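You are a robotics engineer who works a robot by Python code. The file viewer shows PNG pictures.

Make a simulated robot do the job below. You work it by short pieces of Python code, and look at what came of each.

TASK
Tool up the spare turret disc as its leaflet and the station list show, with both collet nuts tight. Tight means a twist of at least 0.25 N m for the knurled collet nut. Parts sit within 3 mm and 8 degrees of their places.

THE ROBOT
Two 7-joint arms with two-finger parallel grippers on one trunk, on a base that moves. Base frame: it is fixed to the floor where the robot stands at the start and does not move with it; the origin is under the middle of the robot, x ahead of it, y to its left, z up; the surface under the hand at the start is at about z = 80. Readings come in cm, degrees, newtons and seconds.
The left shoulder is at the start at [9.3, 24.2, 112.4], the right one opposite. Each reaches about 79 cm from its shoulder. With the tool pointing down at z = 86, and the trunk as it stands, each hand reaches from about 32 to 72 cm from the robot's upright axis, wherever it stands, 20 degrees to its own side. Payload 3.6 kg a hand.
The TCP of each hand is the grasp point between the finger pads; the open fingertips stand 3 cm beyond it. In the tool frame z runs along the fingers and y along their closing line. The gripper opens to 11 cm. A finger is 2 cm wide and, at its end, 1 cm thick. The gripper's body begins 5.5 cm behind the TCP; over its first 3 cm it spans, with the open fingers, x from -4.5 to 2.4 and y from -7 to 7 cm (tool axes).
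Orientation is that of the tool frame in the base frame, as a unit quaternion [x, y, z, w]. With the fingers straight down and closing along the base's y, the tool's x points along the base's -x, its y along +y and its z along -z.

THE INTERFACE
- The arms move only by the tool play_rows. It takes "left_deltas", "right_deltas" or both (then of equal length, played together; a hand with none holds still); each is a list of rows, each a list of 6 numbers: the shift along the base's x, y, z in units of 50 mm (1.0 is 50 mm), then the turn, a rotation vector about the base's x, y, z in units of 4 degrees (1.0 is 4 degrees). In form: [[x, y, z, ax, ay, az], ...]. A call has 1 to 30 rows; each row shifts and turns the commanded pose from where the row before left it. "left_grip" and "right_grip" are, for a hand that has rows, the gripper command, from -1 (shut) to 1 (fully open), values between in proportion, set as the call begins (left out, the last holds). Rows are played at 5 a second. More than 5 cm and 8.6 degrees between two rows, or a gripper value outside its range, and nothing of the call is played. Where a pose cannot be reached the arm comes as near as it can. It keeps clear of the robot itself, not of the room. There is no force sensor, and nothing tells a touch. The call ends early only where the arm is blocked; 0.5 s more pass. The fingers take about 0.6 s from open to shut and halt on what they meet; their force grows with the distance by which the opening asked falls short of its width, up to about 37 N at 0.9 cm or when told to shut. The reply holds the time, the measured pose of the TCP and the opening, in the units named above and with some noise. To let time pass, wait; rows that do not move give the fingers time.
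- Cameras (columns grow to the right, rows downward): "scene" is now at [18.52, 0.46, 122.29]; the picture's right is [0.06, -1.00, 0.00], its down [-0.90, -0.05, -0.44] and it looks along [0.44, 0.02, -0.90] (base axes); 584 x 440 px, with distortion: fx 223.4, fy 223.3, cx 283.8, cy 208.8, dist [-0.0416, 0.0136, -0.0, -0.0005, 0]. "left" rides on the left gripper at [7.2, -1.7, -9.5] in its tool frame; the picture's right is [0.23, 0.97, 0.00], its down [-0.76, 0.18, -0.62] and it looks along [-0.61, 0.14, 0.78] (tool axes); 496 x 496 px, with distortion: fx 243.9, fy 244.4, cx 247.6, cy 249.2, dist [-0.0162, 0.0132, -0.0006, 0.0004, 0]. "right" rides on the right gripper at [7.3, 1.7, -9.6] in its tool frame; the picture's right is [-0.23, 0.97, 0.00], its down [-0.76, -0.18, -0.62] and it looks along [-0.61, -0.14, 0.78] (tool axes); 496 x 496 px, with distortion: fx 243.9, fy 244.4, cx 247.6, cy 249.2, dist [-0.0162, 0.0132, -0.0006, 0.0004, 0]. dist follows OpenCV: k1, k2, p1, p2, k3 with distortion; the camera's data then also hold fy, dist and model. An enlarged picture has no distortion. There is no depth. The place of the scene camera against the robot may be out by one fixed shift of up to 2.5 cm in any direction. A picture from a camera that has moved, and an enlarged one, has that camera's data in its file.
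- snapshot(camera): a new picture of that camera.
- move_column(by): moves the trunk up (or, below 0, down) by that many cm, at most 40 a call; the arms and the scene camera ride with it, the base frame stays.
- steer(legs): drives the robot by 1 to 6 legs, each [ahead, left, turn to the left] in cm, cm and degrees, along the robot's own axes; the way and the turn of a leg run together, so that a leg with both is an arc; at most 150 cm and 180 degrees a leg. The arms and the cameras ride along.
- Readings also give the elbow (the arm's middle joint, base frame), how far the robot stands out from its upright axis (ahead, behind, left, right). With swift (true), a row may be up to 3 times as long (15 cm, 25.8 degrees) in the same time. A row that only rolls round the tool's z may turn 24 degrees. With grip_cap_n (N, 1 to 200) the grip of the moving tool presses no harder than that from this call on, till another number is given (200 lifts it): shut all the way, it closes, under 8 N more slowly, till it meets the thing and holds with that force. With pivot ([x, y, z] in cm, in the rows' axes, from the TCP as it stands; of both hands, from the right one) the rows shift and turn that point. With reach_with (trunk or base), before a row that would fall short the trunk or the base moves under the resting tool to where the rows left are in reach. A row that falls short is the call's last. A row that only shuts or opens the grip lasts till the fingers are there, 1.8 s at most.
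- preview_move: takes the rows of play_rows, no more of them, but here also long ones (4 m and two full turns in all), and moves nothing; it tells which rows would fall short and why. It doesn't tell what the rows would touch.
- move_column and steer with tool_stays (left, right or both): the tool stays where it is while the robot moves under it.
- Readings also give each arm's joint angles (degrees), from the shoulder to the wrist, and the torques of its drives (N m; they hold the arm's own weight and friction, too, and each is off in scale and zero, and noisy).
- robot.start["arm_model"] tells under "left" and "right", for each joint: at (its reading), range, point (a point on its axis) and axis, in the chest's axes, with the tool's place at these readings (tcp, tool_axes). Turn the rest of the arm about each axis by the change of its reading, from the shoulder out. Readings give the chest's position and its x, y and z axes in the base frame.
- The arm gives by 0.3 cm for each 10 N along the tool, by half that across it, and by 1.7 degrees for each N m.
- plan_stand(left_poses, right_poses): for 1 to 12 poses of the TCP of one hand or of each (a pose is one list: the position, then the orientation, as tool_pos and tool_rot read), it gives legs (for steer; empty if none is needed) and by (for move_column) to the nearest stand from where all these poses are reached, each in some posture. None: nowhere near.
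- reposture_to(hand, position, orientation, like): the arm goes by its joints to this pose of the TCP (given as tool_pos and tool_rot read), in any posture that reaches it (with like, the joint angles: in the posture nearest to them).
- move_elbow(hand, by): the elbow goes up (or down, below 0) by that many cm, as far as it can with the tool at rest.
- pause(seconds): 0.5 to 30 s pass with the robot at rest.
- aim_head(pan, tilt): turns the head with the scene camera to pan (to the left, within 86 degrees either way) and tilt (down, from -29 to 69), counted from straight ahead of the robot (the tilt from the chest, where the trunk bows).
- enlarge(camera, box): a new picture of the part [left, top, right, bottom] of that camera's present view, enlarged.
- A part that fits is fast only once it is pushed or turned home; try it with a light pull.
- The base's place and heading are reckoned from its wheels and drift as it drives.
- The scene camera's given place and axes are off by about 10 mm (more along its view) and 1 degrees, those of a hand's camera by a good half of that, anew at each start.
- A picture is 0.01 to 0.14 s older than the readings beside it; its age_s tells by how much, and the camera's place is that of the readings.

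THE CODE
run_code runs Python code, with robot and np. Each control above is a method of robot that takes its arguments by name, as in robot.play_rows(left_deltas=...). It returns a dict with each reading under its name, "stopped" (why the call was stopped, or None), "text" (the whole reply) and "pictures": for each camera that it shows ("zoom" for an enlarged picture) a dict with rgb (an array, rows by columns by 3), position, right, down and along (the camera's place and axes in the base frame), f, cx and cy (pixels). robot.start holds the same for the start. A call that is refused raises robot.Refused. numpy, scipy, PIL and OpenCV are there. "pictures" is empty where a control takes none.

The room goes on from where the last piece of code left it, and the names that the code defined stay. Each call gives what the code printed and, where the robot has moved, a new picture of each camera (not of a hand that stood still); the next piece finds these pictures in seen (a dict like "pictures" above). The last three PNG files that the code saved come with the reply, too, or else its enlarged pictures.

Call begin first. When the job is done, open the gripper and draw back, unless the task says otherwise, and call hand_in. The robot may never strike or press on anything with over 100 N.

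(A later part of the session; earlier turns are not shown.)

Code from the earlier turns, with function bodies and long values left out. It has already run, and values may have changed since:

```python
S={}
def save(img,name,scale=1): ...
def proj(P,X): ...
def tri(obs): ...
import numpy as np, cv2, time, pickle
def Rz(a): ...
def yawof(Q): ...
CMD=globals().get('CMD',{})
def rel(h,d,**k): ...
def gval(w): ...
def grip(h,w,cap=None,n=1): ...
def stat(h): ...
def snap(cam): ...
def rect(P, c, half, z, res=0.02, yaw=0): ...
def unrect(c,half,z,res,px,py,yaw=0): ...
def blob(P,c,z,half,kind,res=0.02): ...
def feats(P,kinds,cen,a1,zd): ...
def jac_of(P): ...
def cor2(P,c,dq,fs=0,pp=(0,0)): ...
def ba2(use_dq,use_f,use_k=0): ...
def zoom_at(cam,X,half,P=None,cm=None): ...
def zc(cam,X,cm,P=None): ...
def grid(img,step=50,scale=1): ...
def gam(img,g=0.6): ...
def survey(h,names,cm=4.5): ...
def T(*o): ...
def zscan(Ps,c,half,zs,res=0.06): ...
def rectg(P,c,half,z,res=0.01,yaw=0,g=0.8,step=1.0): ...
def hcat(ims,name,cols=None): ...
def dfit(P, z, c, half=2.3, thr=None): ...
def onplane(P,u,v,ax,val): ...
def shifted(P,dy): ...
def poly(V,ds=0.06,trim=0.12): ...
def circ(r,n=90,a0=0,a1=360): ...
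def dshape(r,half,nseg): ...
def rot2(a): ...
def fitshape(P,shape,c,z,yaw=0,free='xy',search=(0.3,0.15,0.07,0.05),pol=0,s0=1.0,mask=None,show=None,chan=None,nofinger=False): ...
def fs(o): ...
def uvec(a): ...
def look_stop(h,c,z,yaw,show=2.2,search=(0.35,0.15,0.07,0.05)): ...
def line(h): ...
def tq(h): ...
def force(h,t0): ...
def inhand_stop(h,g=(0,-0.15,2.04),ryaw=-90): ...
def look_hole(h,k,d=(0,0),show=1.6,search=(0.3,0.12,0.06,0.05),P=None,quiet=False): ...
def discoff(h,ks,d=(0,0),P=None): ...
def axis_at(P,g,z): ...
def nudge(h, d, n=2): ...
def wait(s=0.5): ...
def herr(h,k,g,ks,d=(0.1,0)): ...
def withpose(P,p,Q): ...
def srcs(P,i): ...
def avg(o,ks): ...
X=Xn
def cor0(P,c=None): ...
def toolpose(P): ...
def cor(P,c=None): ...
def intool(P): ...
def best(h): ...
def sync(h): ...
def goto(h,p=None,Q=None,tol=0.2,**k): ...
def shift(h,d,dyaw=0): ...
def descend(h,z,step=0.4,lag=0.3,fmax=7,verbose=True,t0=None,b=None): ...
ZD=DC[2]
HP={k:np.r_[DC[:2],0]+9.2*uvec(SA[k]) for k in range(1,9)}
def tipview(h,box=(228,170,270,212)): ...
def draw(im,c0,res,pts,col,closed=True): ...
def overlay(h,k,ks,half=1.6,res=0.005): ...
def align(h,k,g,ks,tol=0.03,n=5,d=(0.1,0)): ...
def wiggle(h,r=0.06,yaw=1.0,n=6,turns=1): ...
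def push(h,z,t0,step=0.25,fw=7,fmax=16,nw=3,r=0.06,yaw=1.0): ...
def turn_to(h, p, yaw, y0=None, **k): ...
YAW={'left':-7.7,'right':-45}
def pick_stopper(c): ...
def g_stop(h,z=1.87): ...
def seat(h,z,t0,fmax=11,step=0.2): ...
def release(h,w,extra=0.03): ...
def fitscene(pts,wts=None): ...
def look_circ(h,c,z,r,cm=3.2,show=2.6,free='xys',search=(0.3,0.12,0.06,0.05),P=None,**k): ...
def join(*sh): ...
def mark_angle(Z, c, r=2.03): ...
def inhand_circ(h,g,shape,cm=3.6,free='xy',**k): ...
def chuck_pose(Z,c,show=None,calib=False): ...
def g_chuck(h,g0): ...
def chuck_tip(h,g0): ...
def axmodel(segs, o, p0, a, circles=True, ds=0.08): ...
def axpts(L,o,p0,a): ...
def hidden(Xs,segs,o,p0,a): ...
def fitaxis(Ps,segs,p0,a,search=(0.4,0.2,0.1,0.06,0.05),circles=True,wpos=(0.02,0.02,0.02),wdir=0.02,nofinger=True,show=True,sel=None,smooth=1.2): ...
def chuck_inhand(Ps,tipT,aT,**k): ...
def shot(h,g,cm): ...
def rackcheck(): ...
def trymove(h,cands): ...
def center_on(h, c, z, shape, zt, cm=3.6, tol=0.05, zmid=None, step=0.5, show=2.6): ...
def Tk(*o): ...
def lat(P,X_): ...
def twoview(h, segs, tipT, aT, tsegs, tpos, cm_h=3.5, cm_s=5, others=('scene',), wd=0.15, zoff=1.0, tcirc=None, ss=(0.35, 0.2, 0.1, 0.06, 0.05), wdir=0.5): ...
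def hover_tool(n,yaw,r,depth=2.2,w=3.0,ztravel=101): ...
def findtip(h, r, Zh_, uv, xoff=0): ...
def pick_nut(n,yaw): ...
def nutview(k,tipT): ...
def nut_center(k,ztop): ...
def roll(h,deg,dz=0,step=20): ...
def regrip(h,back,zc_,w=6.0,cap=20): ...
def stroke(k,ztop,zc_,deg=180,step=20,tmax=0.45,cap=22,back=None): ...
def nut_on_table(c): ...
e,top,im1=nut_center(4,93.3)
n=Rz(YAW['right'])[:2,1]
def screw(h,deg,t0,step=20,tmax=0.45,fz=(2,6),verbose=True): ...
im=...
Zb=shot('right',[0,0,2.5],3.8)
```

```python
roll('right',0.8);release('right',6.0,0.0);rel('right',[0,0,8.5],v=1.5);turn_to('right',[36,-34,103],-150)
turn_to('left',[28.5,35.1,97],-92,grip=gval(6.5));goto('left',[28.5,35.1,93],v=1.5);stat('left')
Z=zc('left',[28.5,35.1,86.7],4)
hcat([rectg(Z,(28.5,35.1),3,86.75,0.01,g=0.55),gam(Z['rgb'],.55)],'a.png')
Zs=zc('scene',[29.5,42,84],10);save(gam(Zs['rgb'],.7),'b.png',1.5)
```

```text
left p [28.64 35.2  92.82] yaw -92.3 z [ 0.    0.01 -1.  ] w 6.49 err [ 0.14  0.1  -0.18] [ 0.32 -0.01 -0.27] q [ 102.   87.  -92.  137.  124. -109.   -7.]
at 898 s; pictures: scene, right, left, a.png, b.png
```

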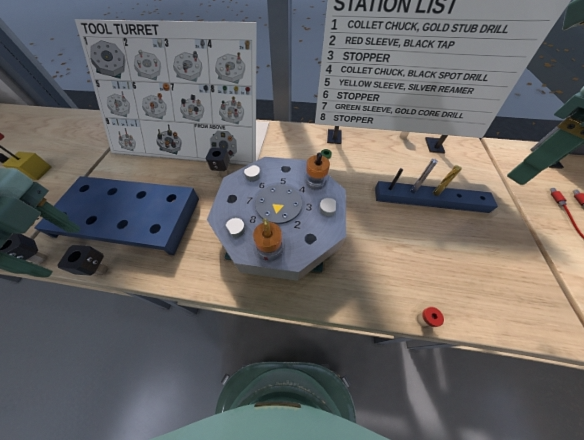

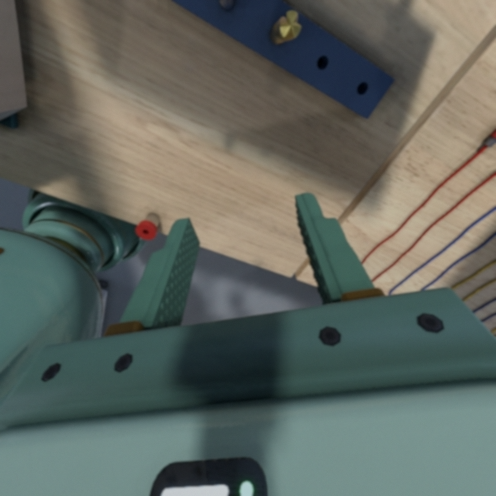

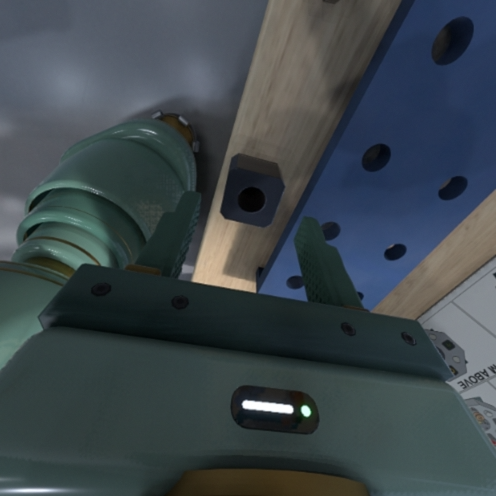

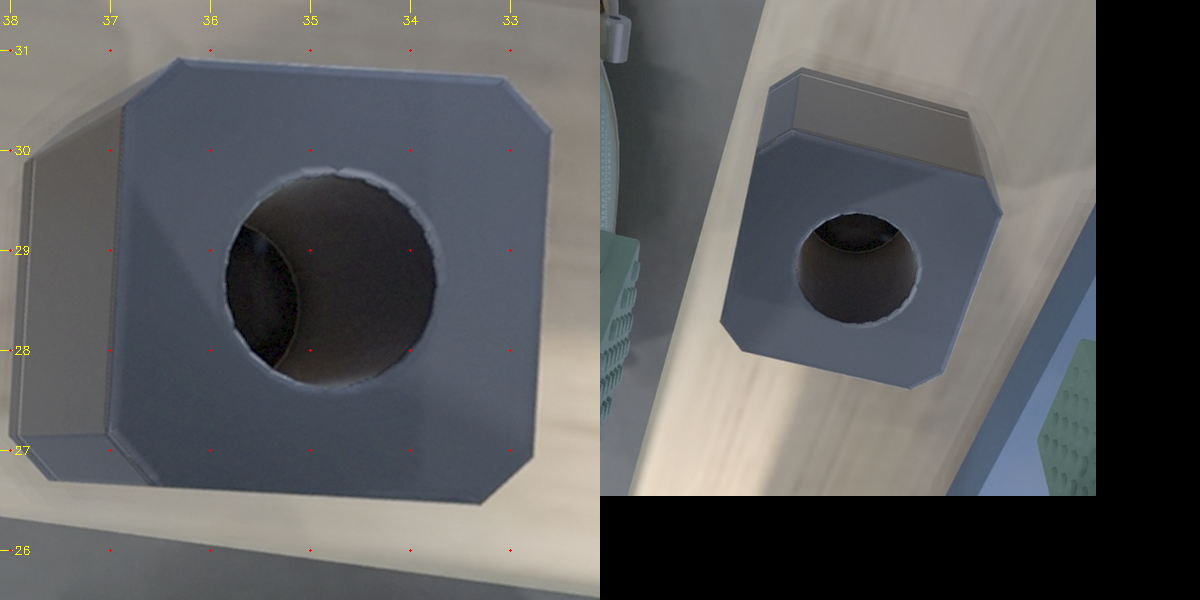

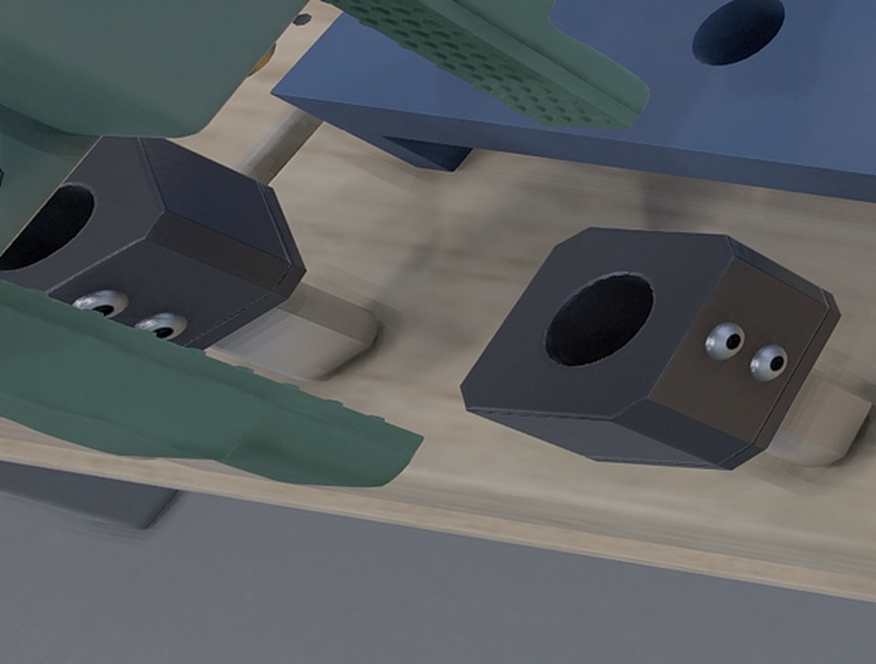

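```python
def holdshape(a,c=0.52):
    return poly([(a,-a+c),(a,a-c),(a-c,a),(-a+c,a),(-a,a-c),(-a,-a+c),(-a+c,-a),(a-c,-a)])
HT=holdshape(2.1)
ob=[];ims=[]
Zs=zc('scene',[28.6,35,86],5)
turn_to('left',[28.5,35.1,93],-200);Z2=zc('left',[28.6,35,87],4)
turn_to('left',[28.5,35.1,93],0);Z3=zc('left',[28.6,35,87],4)
for Z_,c in((Z,(28.65,35.0)),(Z2,(28.6,35.0)),(Z3,(28.6,35.0))):
    o=fitshape(Z_,HT,c,87.2,-93,'xyas',show=3,search=(0.35,0.15,0.08,0.05));print(fs(o));ims.append(o['im']);ob.append((cor(Z_),*proj(cor(Z_),o['c'])))
print(tri(ob));hcat(ims,'a.png')
```

```text
c [28.63 35.03 87.2 ] yaw -93.1 s 0.995 inl 0.97 c3 [28.64 35.   87.12]
c [28.59 35.22 87.2 ] yaw -93.3 s 0.990 inl 0.96 c3 [28.51 35.23 87.03]
c [28.72 35.11 87.2 ] yaw -93.0 s 0.987 inl 0.86 c3 [28.82 35.13 86.98]
(array([28.64, 35.14, 87.36]), [0.04, 0.08, 0.05])
at 908 s; pictures: scene, left, a.png
```

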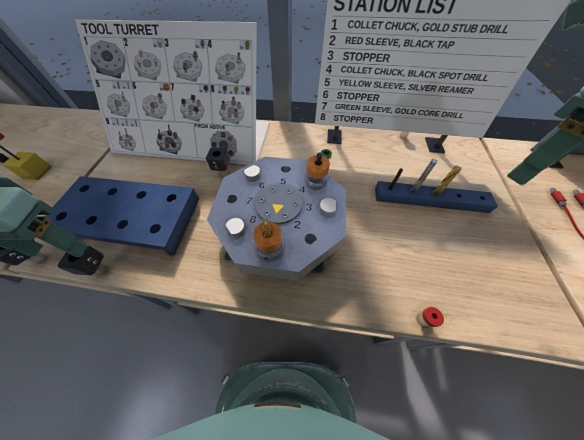

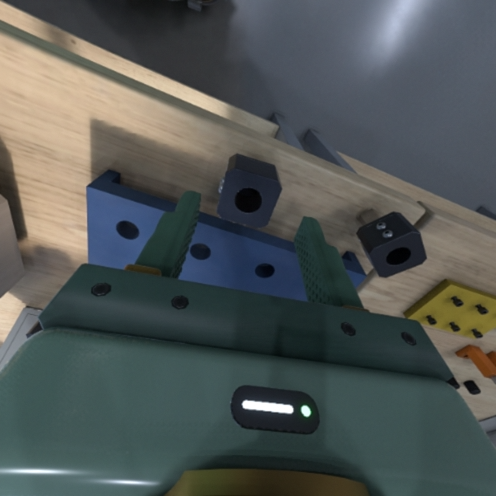

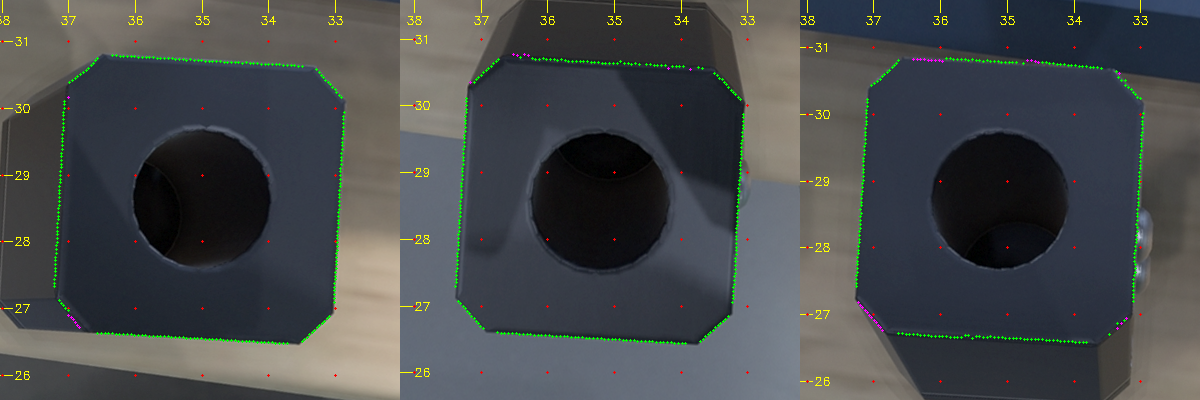

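```python
HT=holdshape(2.07);ZH=87.3
def look_hold(h,c,yaw,z=ZH,free='xya',search=(0.3,0.12,0.06,0.05),P=None):
    Z=zc(h,[c[0],c[1],z-0.7],3.9,P);o=fitshape(Z,HT,c,z,yaw,free,show=3,nofinger=True,search=search);tp,tR=toolpose(Z)
    o['e']=(o['c']-(tp+tR[:,2]*(z-1-tp[2])/tR[2,2]))[:2];o['tool']=tR.T@(o['c3']-tp);o['rel']=(o['yaw']-yawof(tR)+45)%90-45;o['Z']=Z
    ya=yawof(tR)+180+o['rel'];edge=(np.stack([np.full(40,2.09),np.linspace(-1.4,1.4,40)],1),np.tile([1.,0],(40,1)))
    b=fitshape(Z,edge,o['c3'],o['c3'][2]-3.4,ya,'s',search=(0.14,0.06,0.04));o['bot']=None if b is None else (b['s']-1)*2.09
    print(fs(o),'tool',o['tool'],'rel %.1f'%o['rel'],'e',o['e'],'bot',None if b is None else round(o['bot'],3));return o
def pick_holder(c,phi,yaw):
    h='left';turn_to(h,[c[0],c[1],max(93,CMD[h][0][2]) if np.linalg.norm(CMD[h][0][:2]-c[:2])<1 else 100],yaw,grip=gval(6.3));goto(h,[c[0],c[1],92.5],v=1.5)
    o=look_hold(h,c,phi,search=(0.6,0.3,0.12,0.06,0.05));assert o['inl']>0.6
    shift(h,np.r_[o['e'],-2.3],o['rel']);ok=descend(h,88.6,step=0.55,verbose=1);assert ok
    for i in range(3):
        o=look_hold(h,o['c'],o['yaw'])
        if (np.linalg.norm(o['e'])<0.06 and abs(o['rel'])<0.6) or i==2:break
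        shift(h,o['e']*.9,o['rel'])
    print('width',grip(h,0,cap=30));o1=look_hold(h,o['c'],o['yaw'],free='xyas')
    rel(h,[0,0,1.5],v=0.6);return o,o1
def hold_inhand(h,g):
    P=snap(h);tp,tR=toolpose(P);c=tp+tR@np.array(g);return look_hold(h,c,yawof(tR),c[2],'xyas',P=P)
o,o1=pick_holder(np.array([28.64,35.14]),-93,-93);rel('left',[0,0,16],v=2)
turn_to('left',[HP[2][0],HP[2][1],106.2],-142.7,v=2);rel('left',[0,0,-6.2],v=1.5);stat('left')
o2=hold_inhand('left',o1['tool'])
Zs=zc('scene',[HP[2][0],HP[2][1],92],7);hcat([o['im'],gam(o2['Z']['rgb'],.6),Zs['rgb']],'a.png')
```

```text
c [28.66 35.13 87.3 ] yaw -93.2 s 1.000 inl 0.97 c3 [28.66 35.13 87.3 ] tool [-0.13 -0.05  5.06] rel -0.3 e [-0.06 -0.14] bot -0.055
cmd 88.60 z 88.52 lag -0.01 F [ 0.  0. -2.]
free
c [28.61 35.1  87.3 ] yaw -93.2 s 1.000 inl 0.94 c3 [28.61 35.1  87.3 ] tool [0.1  0.05 1.21] rel 0.1 e [0.05 0.09] bot -0.066
c [28.65 35.16 87.3 ] yaw -93.3 s 1.000 inl 0.96 c3 [28.65 35.16 87.3 ] tool [-0.    0.02  1.2 ] rel 0.0 e [ 0.02 -0.01] bot -0.064
width 4.17
c [28.6  35.14 87.3 ] yaw -93.3 s 0.995 inl 0.67 c3 [28.61 35.1  87.24] tool [-0.04  0.01  1.32] rel -0.1 e [-0.   -0.01] bot -0.044
left p [32.21 -5.02 99.97] yaw -142.7 z [ 0.  0. -1.] w 4.17 err [ 0.05  0.07 -0.03] [ 0.25 -0.04  0.04] q [  97.    3.  -75.  104.  138. -133.    7.]
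c [32.16 -5.18 98.63] yaw -142.5 s 0.990 inl 0.71 c3 [32.11 -5.25 98.51] tool [-0.16  0.06  1.45] rel 0.2 e [-0.04 -0.08] bot 0.011
at 926 s; pictures: scene, left, a.png
```

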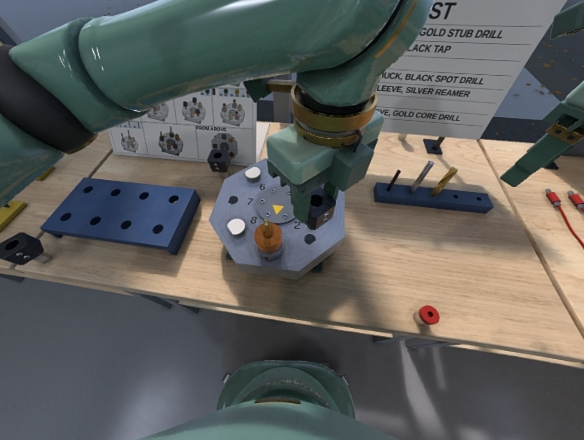

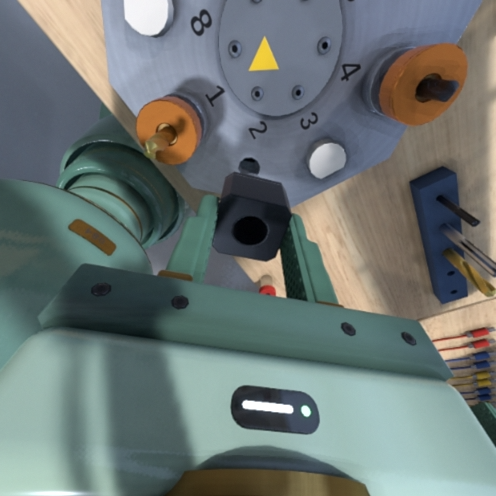

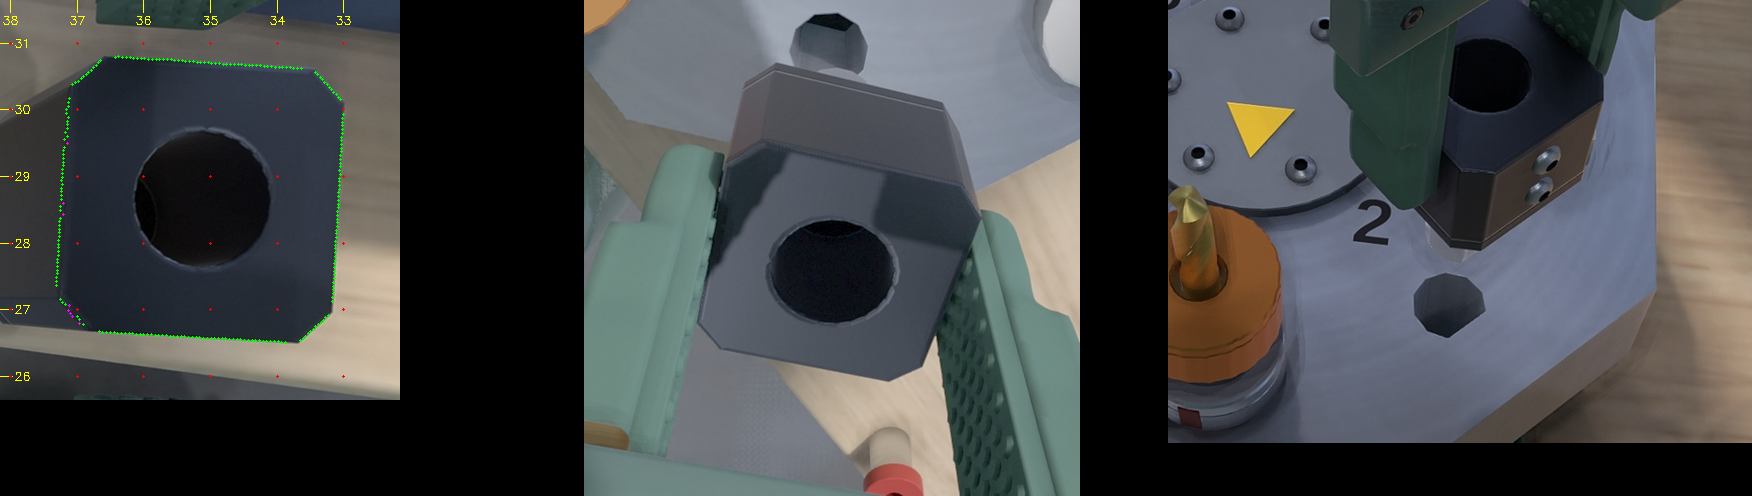

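```python
TRI=np.array([X['t0'],X['t1'],X['t2']]);TC=TRI.mean(0)
def tri_off(h,P=None):
    P=P or snap(h);Z=zc(h,TC,2.6,P);V=TRI[:,:2]-TC[:2]
    if V[0,0]*V[1,1]-V[0,1]*V[1,0]<0:V=V[::-1]
    o=fitshape(Z,poly(V),TC,TC[2],0,'xy',search=(0.4,0.15,0.06,0.05),nofinger=True,chan=(.5,.5,-1),pol=-1)
    return (None,0) if o is None else ((o['c']-TC)[:2],o['inl'])
def align_hold(h,k,gt,zlow,ks=()):
    for i in range(3):
        P=snap(h);oh=look_hole(h,k,(0,0),P=P);e=HP[k][:2]+oh['d']-axis_at(P,gt,ZD)[:2];dt,inl=tri_off(h,P);print('e',e,'tri',dt,inl)
        if np.linalg.norm(e)<0.08 or i==2:break
        shift(h,e)
    bias=oh['d']-dt if inl>0.6 else None
    rel(h,np.r_[e,zlow-CMD[h][0][2]],v=1.0)
    for i in range(4):
        P=snap(h)
        if bias is not None:dt,inl=tri_off(h,P);dd=dt+bias
        else:dd=discoff(h,ks,(0,0),P)[0]
        e=HP[k][:2]+dd-axis_at(P,gt,ZD)[:2];print('low e',e,inl)
        if np.linalg.norm(e)<0.04 or i==3:break
        shift(h,e*.85)
def push(h,z,t0,step=0.25,fw=7,fmax=16,nw=3,r=0.06,yaw=1.0,relief=False,quiet=True):
    w=0;log=[];res=None
    while res is None:
        F=force(h,t0);pm=best(h)[0];log.append('cmd %.2f z %.2f F %s'%(CMD[h][0][2],pm[2],F[:3].round(0)))
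        if F[2]>fw and w<nw:
            wiggle(h,r,yaw);w+=1;F=force(h,t0);log[-1]+='  wiggled: z %.2f F %s'%(best(h)[0][2],F[:3].round(0))
        if F[2]<fw:w=0
        if F[2]>fmax or CMD[h][0][2]-best(h)[0][2]<-0.9:res=False
        elif CMD[h][0][2]<=z+1e-6:res=True
        else:
            d=np.clip(F[:2]*0.006,-.04,.04) if relief and np.linalg.norm(F[:2])>4 else np.zeros(2)
            shift(h,np.r_[d,max(-step if F[2]<fw else -0.15,z-CMD[h][0][2])])
    print('\n'.join([l for i,l in enumerate(log) if not quiet or 'wiggled' in l or i>=len(log)-2]));return res
gt=np.array([-0.02,0.02,8.62])
align_hold('left',2,gt,ZD+0.45+gt[2])
t0=tq('left');ok=push('left',95.0,t0,step=0.25,fw=6,fmax=12,nw=2,quiet=False)
if ok:ok=push('left',92.5,t0,step=0.3,fw=6,fmax=13,nw=2,relief=True)
Zh_=shot('left',[0,0,3],4.5);Zs=zc('scene',[HP[2][0],HP[2][1],89],6);hcat([gam(Zh_['rgb'],.6),Zs['rgb']],'a.png')
```

```text
hole 2 d [-0.2  -0.06] inl 0.71
e [-0.25 -0.04] tri [-0.17 -0.06] 1.0
 hole 2 d [-0.12 -0.08] inl 0.74
e [-0.12 -0.01] tri [-0.1  -0.08] 1.0
 hole 2 d [-0.15 -0.09] inl 0.97
e [-0.08  0.02] tri [-0.13 -0.09] 1.0
low e [-0.01 -0.02] 1.0
cmd 96.48 z 96.39 F [0. 0. 0.]
cmd 96.23 z 96.00 F [ 1. -2. -0.]
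cmd 95.98 z 95.85 F [1. 3. 5.]
cmd 95.73 z 95.83 F [ 4. -1.  9.]  wiggled: z 95.41 F [ 3.  2. -2.]
cmd 95.48 z 95.34 F [ 4. -1.  0.]
cmd 95.23 z 95.13 F [ 5. -1.  2.]
cmd 95.00 z 94.93 F [ 4. -2.  2.]
cmd 92.60 z 92.44 F [ 4.  1. -0.]
cmd 92.50 z 92.35 F [ 4. -0.  0.]
at 938 s; pictures: scene, left, a.png
```

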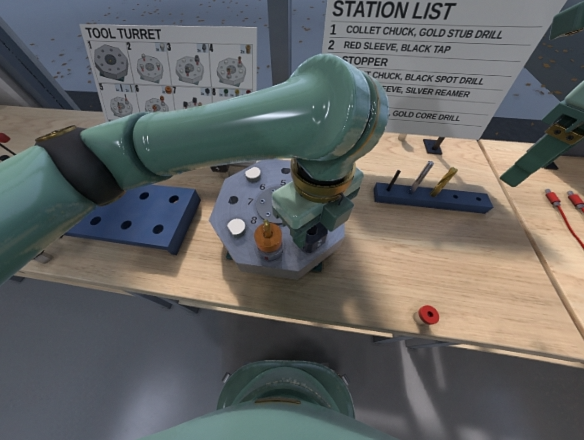

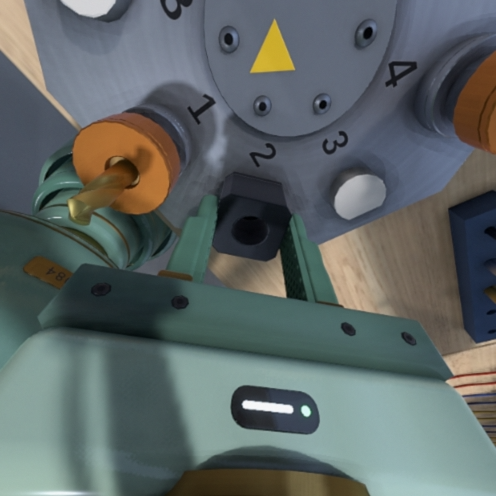

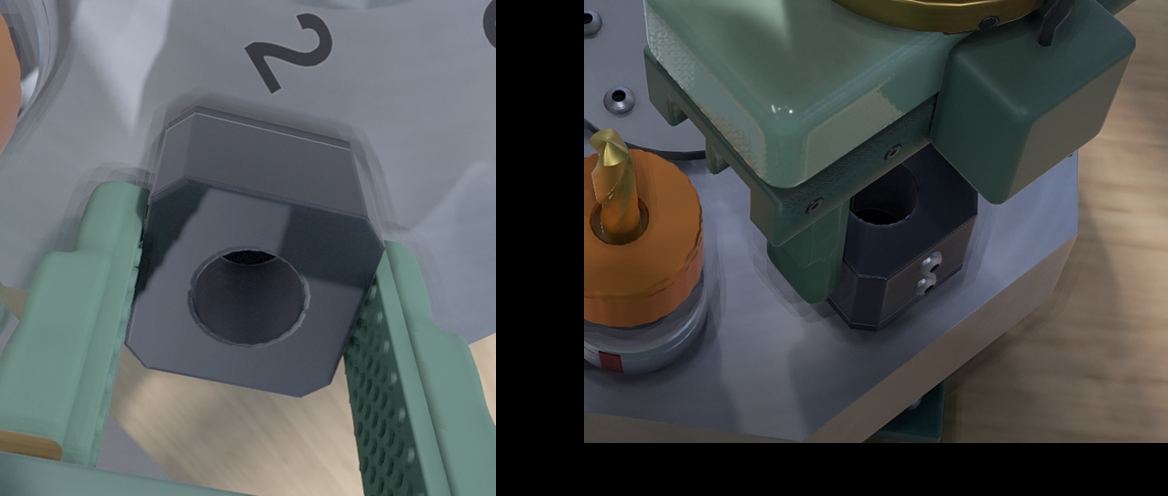

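```python
print(stat('left') if callable(stat) else None)
import inspect
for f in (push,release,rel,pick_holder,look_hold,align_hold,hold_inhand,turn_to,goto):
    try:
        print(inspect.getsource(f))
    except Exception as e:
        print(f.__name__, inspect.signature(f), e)
```

```text
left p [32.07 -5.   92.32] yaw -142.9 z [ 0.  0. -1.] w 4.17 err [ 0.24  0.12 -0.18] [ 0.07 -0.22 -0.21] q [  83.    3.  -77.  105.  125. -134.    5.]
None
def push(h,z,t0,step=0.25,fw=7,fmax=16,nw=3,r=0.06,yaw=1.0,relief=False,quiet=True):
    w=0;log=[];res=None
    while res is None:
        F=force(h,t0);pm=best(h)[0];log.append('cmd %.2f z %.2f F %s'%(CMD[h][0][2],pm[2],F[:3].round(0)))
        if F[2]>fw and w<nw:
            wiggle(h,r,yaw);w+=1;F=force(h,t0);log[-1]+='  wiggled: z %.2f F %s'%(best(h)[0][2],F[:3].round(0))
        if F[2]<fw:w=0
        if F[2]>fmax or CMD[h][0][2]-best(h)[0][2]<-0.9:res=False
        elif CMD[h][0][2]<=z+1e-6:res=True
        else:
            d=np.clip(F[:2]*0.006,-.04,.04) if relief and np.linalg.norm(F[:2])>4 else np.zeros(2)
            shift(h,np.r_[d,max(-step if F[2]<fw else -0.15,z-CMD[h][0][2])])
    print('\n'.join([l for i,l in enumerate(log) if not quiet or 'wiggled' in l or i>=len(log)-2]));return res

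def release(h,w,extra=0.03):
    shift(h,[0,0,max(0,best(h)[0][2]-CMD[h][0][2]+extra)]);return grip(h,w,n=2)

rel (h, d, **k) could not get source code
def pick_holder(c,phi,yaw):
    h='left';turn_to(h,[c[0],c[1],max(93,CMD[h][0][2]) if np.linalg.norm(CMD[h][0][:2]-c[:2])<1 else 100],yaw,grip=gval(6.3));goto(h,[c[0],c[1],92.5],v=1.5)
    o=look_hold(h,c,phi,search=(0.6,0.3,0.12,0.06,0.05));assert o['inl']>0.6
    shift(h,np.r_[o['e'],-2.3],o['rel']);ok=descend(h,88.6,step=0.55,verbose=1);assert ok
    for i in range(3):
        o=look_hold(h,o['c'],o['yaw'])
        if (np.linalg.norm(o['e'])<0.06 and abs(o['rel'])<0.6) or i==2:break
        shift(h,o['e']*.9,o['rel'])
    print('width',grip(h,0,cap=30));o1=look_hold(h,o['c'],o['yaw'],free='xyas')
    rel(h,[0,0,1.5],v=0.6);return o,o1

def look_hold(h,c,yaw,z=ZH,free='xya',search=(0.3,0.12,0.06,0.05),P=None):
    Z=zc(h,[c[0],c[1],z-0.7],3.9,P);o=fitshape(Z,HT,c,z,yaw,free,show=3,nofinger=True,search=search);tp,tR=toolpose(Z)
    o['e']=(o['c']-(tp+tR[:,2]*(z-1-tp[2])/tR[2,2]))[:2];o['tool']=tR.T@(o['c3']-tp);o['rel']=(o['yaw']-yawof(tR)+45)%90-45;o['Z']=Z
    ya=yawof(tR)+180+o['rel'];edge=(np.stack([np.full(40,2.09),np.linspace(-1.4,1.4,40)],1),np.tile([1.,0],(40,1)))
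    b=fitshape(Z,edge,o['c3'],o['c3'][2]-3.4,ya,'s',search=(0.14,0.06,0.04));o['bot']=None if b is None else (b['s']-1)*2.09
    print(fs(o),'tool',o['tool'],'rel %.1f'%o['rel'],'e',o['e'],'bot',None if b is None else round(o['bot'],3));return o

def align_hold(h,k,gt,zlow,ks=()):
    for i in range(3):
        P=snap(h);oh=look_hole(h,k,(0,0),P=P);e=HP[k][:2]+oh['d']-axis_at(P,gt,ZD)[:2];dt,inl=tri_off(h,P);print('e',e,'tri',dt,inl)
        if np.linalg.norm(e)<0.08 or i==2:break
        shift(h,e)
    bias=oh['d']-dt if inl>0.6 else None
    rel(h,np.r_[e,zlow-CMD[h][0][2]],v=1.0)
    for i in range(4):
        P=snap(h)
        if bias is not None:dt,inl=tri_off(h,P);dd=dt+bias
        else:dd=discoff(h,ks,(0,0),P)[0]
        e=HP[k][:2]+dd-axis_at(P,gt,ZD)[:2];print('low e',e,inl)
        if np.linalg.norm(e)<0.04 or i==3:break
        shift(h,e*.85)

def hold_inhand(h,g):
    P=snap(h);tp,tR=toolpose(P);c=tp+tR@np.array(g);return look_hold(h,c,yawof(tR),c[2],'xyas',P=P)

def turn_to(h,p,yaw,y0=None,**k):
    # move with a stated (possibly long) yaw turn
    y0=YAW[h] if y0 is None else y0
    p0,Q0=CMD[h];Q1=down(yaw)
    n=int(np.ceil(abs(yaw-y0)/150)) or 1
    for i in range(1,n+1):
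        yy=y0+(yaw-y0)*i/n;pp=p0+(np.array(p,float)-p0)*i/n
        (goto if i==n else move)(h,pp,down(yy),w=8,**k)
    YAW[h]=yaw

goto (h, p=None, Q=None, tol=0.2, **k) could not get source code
at 938 s; pictures: none, as the robot has not moved
```

```python
r=push('left',91.5,t0,step=0.2,fw=9,fmax=13,nw=1,quiet=False);print(r);stat('left')
```

```text
cmd 92.50 z 92.35 F [ 4. -0.  0.]
cmd 92.30 z 92.26 F [4. 1. 6.]
cmd 92.10 z 92.25 F [ 4.  3. 10.]  wiggled: z 92.25 F [3. 5. 8.]
cmd 91.90 z 92.24 F [ 4.  3. 14.]  wiggled: z 92.24 F [ 4.  2. 17.]
False
left p [32.1  -5.23 92.26] yaw -142.9 z [ 0.  0. -1.] w 4.17 err [ 0.27 -0.11  0.36] [ 0.    0.   -0.21] q [  84.    3.  -77.  105.  125. -134.    4.]
at 943 s; pictures: scene
```

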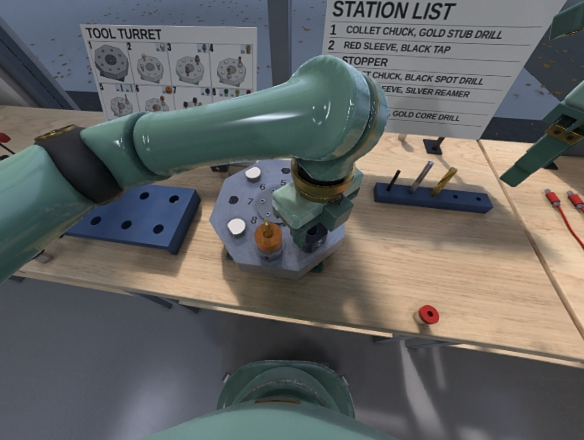

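```python
print(release('left',5.3))
o=look_hold('left',np.r_[HP[2][:2],90.85],-142.7,90.85,'xyas')
rel('left',[0,0,4],v=1.0)
o=look_hold('left',o['c3'],o['yaw'],90.85,'xya');print(HP[2])
rel('left',[0,0,9],v=2.0);stat('left')
```

```text
5.3
c [32.02 -5.2  90.85] yaw -142.9 s 0.996 inl 0.90 c3 [32.   -5.23 90.8 ] tool [-0.09  0.09  1.31] rel -0.1 e [ 0.  -0.1] bot -0.129
c [32.01 -5.14 90.85] yaw -142.6 s 1.000 inl 0.74 c3 [32.01 -5.14 90.85] tool [ 0.1  -0.05  5.14] rel 0.2 e [0.05 0.09] bot -0.108
[32.16 -5.09  0.  ]
left p [ 31.9   -5.23 105.18] yaw -142.8 z [ 0.  0. -1.] w 5.3 err [ 0.07 -0.11 -0.09] [ 0.   0.  -0.1] q [ 106.    2.  -73.  101.  148. -134.    8.]
at 947 s; pictures: scene, left, 2208_zoom.png, 2212_zoom.png
```

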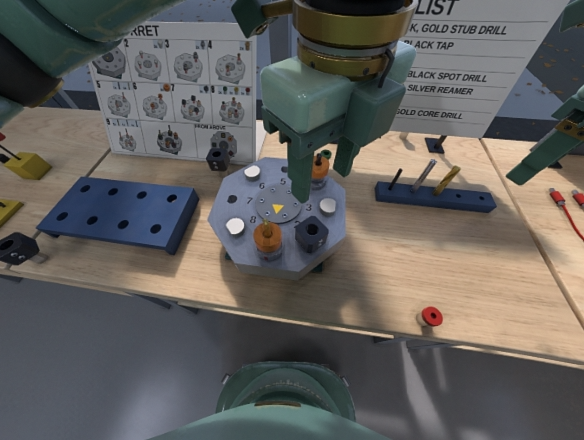

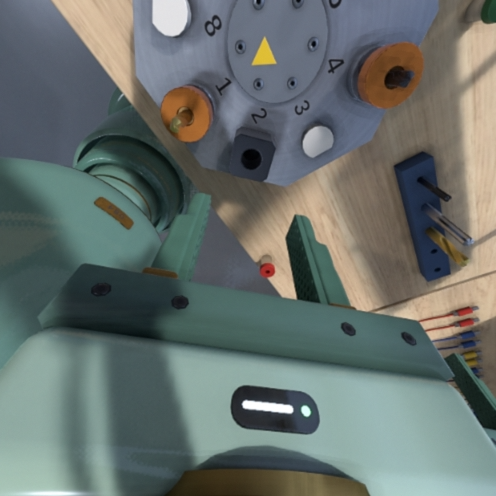

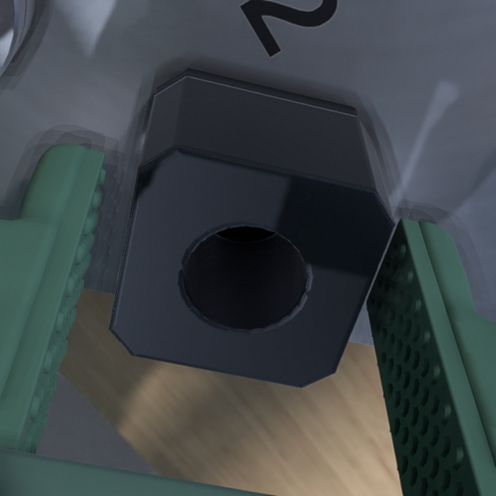

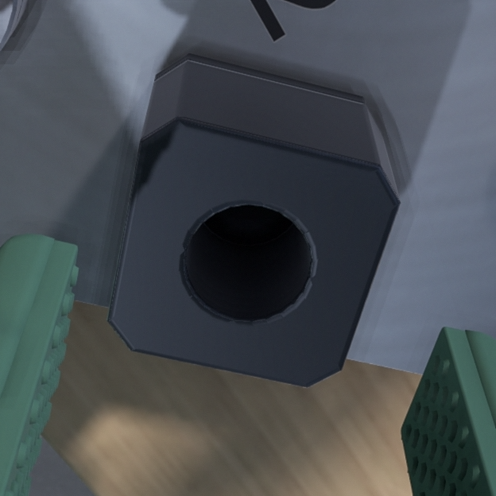

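```python
A=zc('scene',[32,-5.1,89],5);B=zc('scene',[54,15.3,85],5);C=zc('scene',[30.6,49.5,85],5)
hcat([gam(A['rgb']),gam(B['rgb']),gam(C['rgb'])],'a.png',3)
```

```text
at 947 s; pictures: a.png
```

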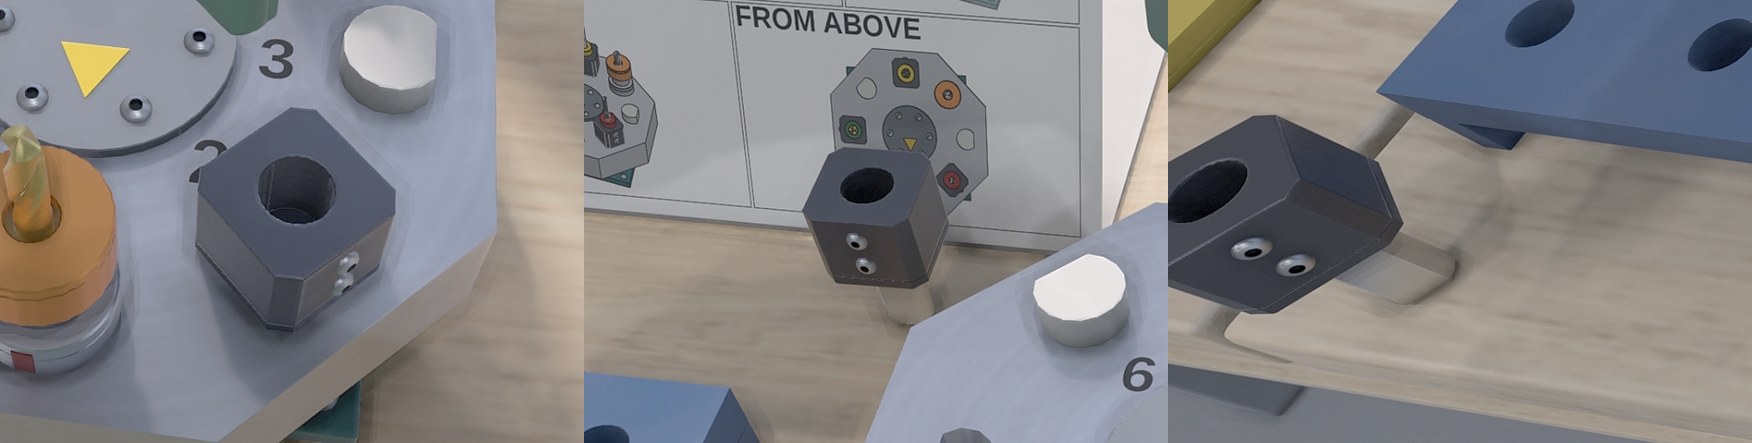

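```python
turn_to('left',[30.6,49.5,105],-135,grip=gval(6.3));goto('left',[30.6,49.5,95],v=2)
o=look_hold('left',np.array([30.6,49.5,ZH]),-135,search=(0.6,0.3,0.12,0.06,0.05));stat('left');print(ZH)
```

```text
c [30.73 49.22 87.3 ] yaw -133.1 s 1.000 inl 0.77 c3 [30.73 49.22 87.3 ] tool [-0.17  0.38  7.6 ] rel 1.7 e [ 0.15 -0.39] bot -0.022
left p [30.61 49.57 94.82] yaw -134.8 z [ 0.  0. -1.] w 6.28 err [ 0.01  0.07 -0.18] [0.   0.   0.18] q [  95.   98.  -81.  115.  128. -112.  -80.]
87.3
at 955 s; pictures: scene, left, 2229_zoom.png
```

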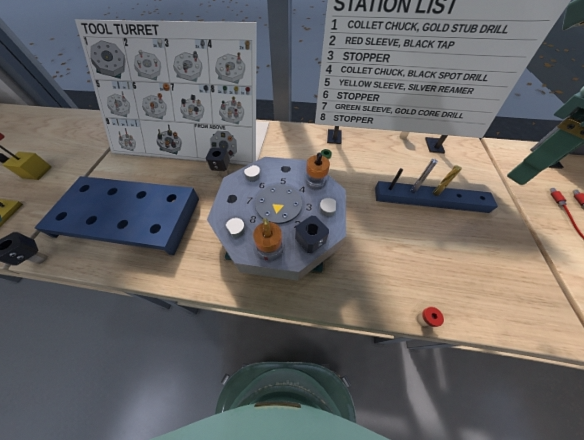

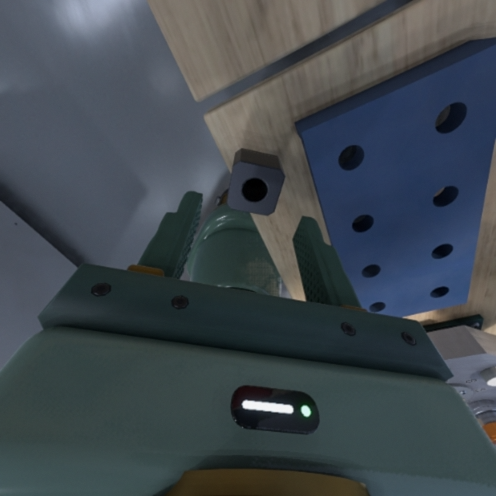

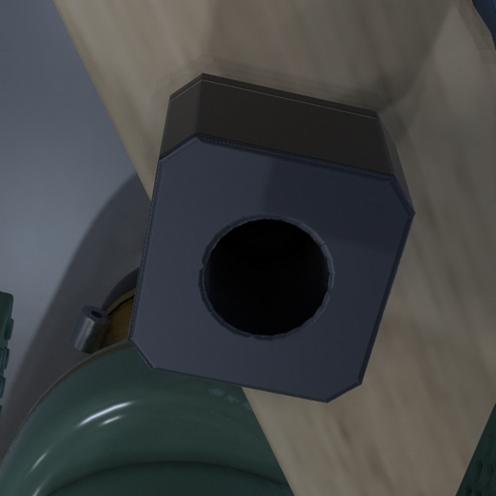

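```python
_tt=turn_to
def pick_holder2(c,phi):
    h='left'
    o=look_hold(h,c,phi,search=(0.6,0.3,0.12,0.06,0.05));assert o['inl']>0.6
    shift(h,np.r_[o['e'],92.5-CMD[h][0][2]],o['rel'])
    o=look_hold(h,o['c'],o['yaw']);assert o['inl']>0.6
    shift(h,np.r_[o['e'],-2.3],o['rel']);ok=descend(h,88.6,step=0.55,verbose=1);assert ok
    for i in range(3):
        o=look_hold(h,o['c'],o['yaw'])
        if (np.linalg.norm(o['e'])<0.06 and abs(o['rel'])<0.6) or i==2:break
        shift(h,o['e']*.9,o['rel'])
    print('width',grip(h,0,cap=30));o1=look_hold(h,o['c'],o['yaw'],free='xyas')
    rel(h,[0,0,1.5],v=0.6);return o,o1
o,o1=pick_holder2(o['c'],o['yaw'])
oi=hold_inhand('left',[0,0,1.3]);stat('left');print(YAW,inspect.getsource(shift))
```

```text
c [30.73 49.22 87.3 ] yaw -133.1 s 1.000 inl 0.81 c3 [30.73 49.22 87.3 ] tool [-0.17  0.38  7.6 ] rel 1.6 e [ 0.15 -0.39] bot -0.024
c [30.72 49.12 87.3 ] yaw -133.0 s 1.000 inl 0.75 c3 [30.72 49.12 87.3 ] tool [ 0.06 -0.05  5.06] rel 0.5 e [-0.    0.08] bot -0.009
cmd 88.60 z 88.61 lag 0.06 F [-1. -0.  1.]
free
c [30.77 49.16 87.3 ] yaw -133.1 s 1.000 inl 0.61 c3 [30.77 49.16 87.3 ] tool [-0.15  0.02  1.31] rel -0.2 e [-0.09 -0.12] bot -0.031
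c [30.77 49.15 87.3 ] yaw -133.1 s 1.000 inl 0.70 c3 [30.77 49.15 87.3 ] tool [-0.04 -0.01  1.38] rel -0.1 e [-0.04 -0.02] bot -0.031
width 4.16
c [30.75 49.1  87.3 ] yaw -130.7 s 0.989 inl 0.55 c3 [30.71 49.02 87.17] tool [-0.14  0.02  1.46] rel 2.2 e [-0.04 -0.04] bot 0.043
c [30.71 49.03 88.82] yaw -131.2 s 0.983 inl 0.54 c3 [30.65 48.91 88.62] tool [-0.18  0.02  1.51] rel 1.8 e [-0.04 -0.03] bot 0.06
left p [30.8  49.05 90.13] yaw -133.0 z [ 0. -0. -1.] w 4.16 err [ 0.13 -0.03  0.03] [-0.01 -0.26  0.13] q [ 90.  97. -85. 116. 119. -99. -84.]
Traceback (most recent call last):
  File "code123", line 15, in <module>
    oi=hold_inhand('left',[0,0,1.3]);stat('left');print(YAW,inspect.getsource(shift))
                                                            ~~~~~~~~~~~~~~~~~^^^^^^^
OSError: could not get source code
at 961 s; pictures: scene, left, 2244_zoom.png, 2247_zoom.png, 2251_zoom.png
```

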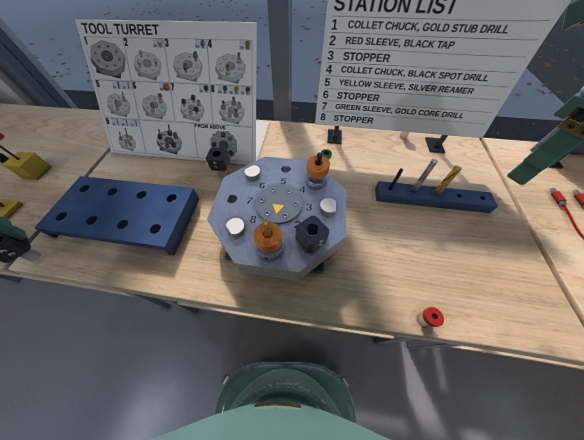

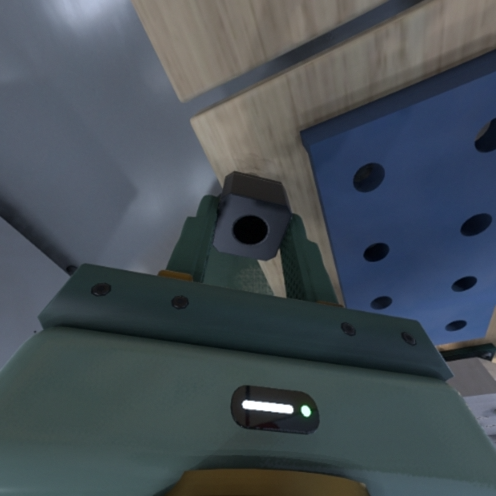

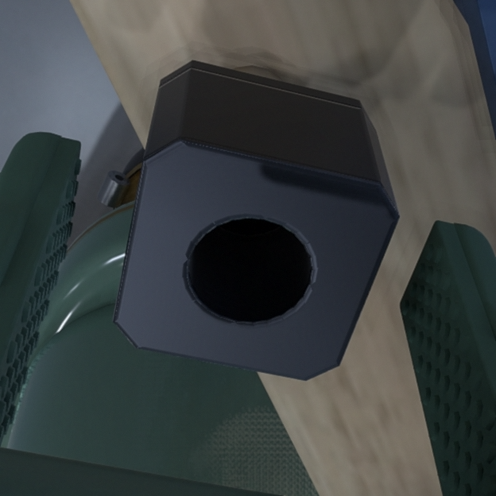

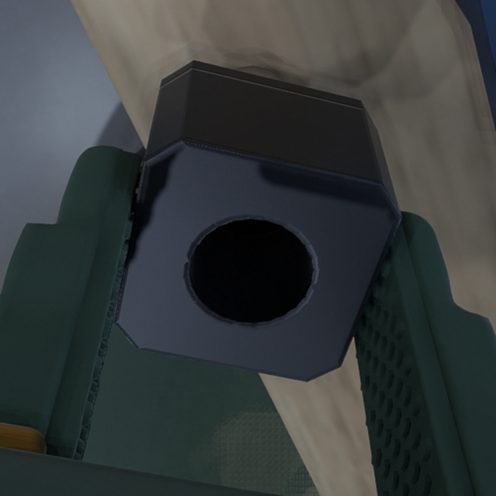

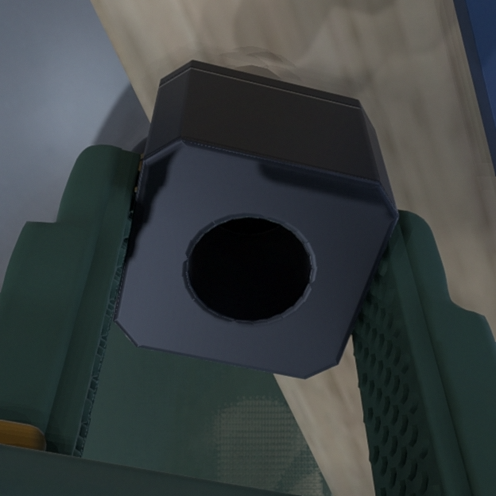

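```python
gt=np.array([-0.04,0.01,8.62])
rel('left',[0,0,13],v=2.0);print(YAW)
YAW['left']=-133.0
turn_to('left',[HP[5][0],HP[5][1],103],-7.7,v=2.5)
goto('left',[HP[5][0],HP[5][1],99.0],v=1.5);stat('left')
Z=shot('left',[0,0,1.3],3.9)
```

```text
{'left': -135, 'right': -150}
left p [48.6  -0.89 99.  ] yaw -7.5 z [ 0. -0. -1.] w 4.16 err [ 0.01 -0.14  0.  ] [-0.24 -0.1   0.25] q [ 111.    6.  -94.   72.  135. -109.   94.]
at 971 s; pictures: scene, left, 2262_zoom.png
```

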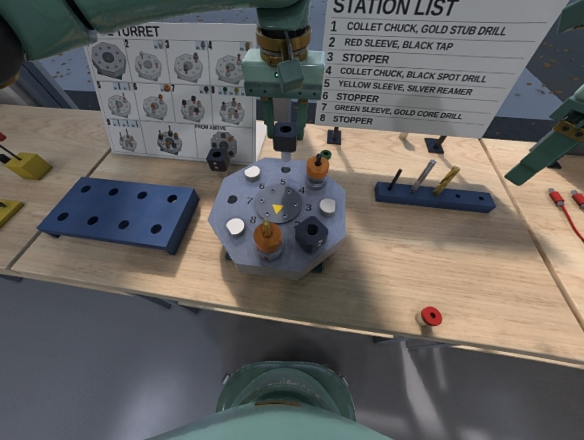

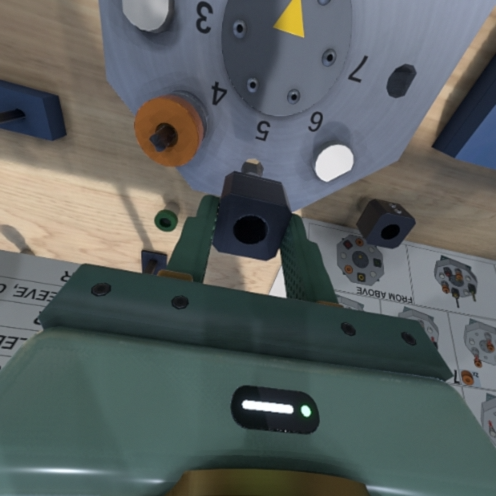

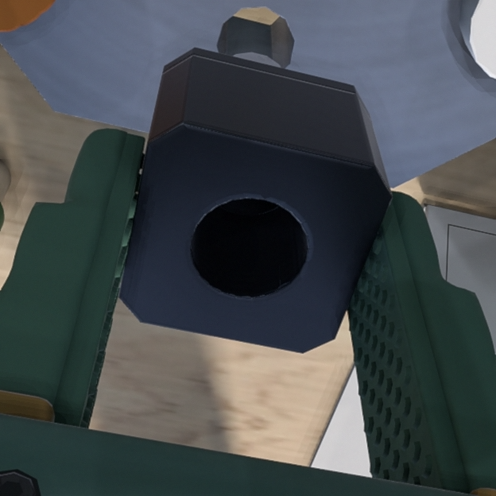

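```python
rel('left',[0,0,1.2],v=1.0)
align_hold('left',5,gt,ZD+0.45+gt[2]);stat('left')
A=zc('scene',[HP[5][0],HP[5][1],88.5],3.0)
save(gam(A['rgb']),'a.png')
```

```text
hole 5 d [ 0.03 -0.03] inl 0.88
e [-0.07  0.1 ] tri [ 0.03 -0.04] 0.9017857142857143
 hole 5 d [ 0.09 -0.  ] inl 0.73
e [0.04 0.02] tri [ 0.08 -0.02] 0.9375
low e [-0.09 -0.09] 0.6785714285714286
low e [ 0.12 -0.03] 0.7589285714285714
low e [ 0.02 -0.03] 0.7232142857142857
left p [48.57 -0.74 96.47] yaw -7.5 z [ 0. -0. -1.] w 4.16 err [-0.02  0.   -0.01] [-0.24 -0.1   0.25] q [ 109.    6.  -95.   73.  132. -106.   93.]
at 975 s; pictures: scene, left, a.png
```

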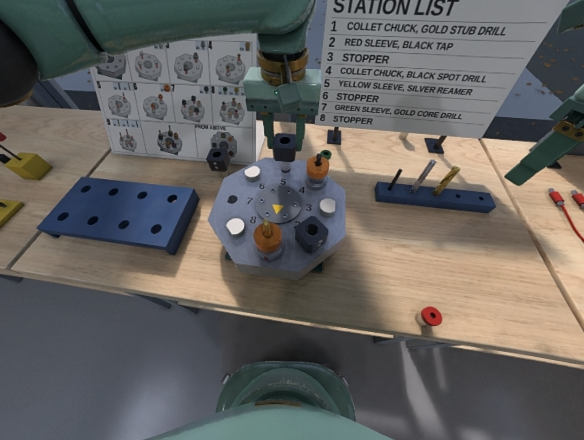

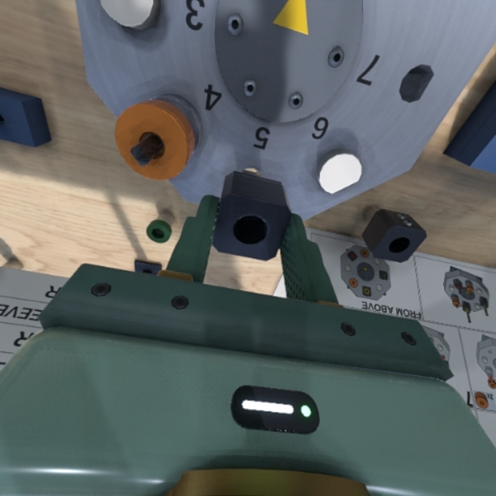

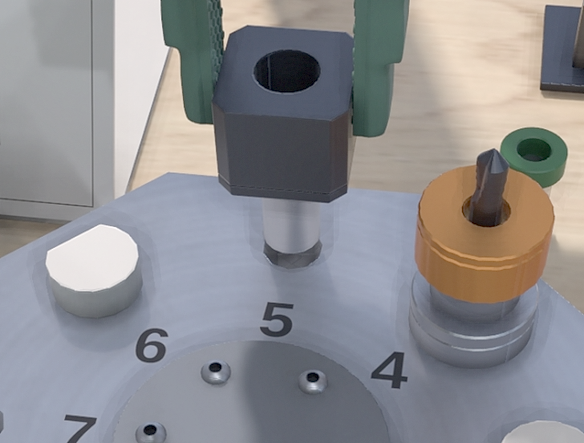

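```python
t0=tq('left')
r=push('left',92.6,t0,step=0.25,fw=6,fmax=12,nw=2,quiet=False);print(r);stat('left')
```

```text
cmd 96.48 z 96.52 F [0. 0. 0.]
cmd 96.23 z 96.29 F [ 1. -0.  0.]
cmd 95.98 z 96.01 F [0. 1. 0.]
cmd 95.73 z 95.98 F [0. 1. 2.]
cmd 95.48 z 95.52 F [ 1.  0. -1.]
cmd 95.23 z 95.38 F [ 4. -0.  0.]
cmd 94.98 z 95.00 F [ 2. -0. -0.]
cmd 94.73 z 94.82 F [2. 0. 0.]
cmd 94.48 z 94.56 F [ 2. -2.  1.]
cmd 94.23 z 94.23 F [ 1. -0. -0.]
cmd 93.98 z 94.05 F [ 2. -0. -1.]
cmd 93.73 z 93.84 F [2. 1. 0.]
cmd 93.48 z 93.47 F [ 2. -0.  0.]
cmd 93.23 z 93.12 F [ 2. -1. -0.]
cmd 92.98 z 92.94 F [0. 1. 0.]
cmd 92.73 z 92.69 F [ 2.  3. -0.]
cmd 92.60 z 92.57 F [2. 3. 1.]
True
left p [48.52 -0.8  92.53] yaw -7.5 z [ 0.  0. -1.] w 4.16 err [-0.07 -0.06 -0.07] [ 0.11 -0.01  0.25] q [ 104.    6.  -96.   73.  126. -103.   92.]
at 984 s; pictures: scene, left
```

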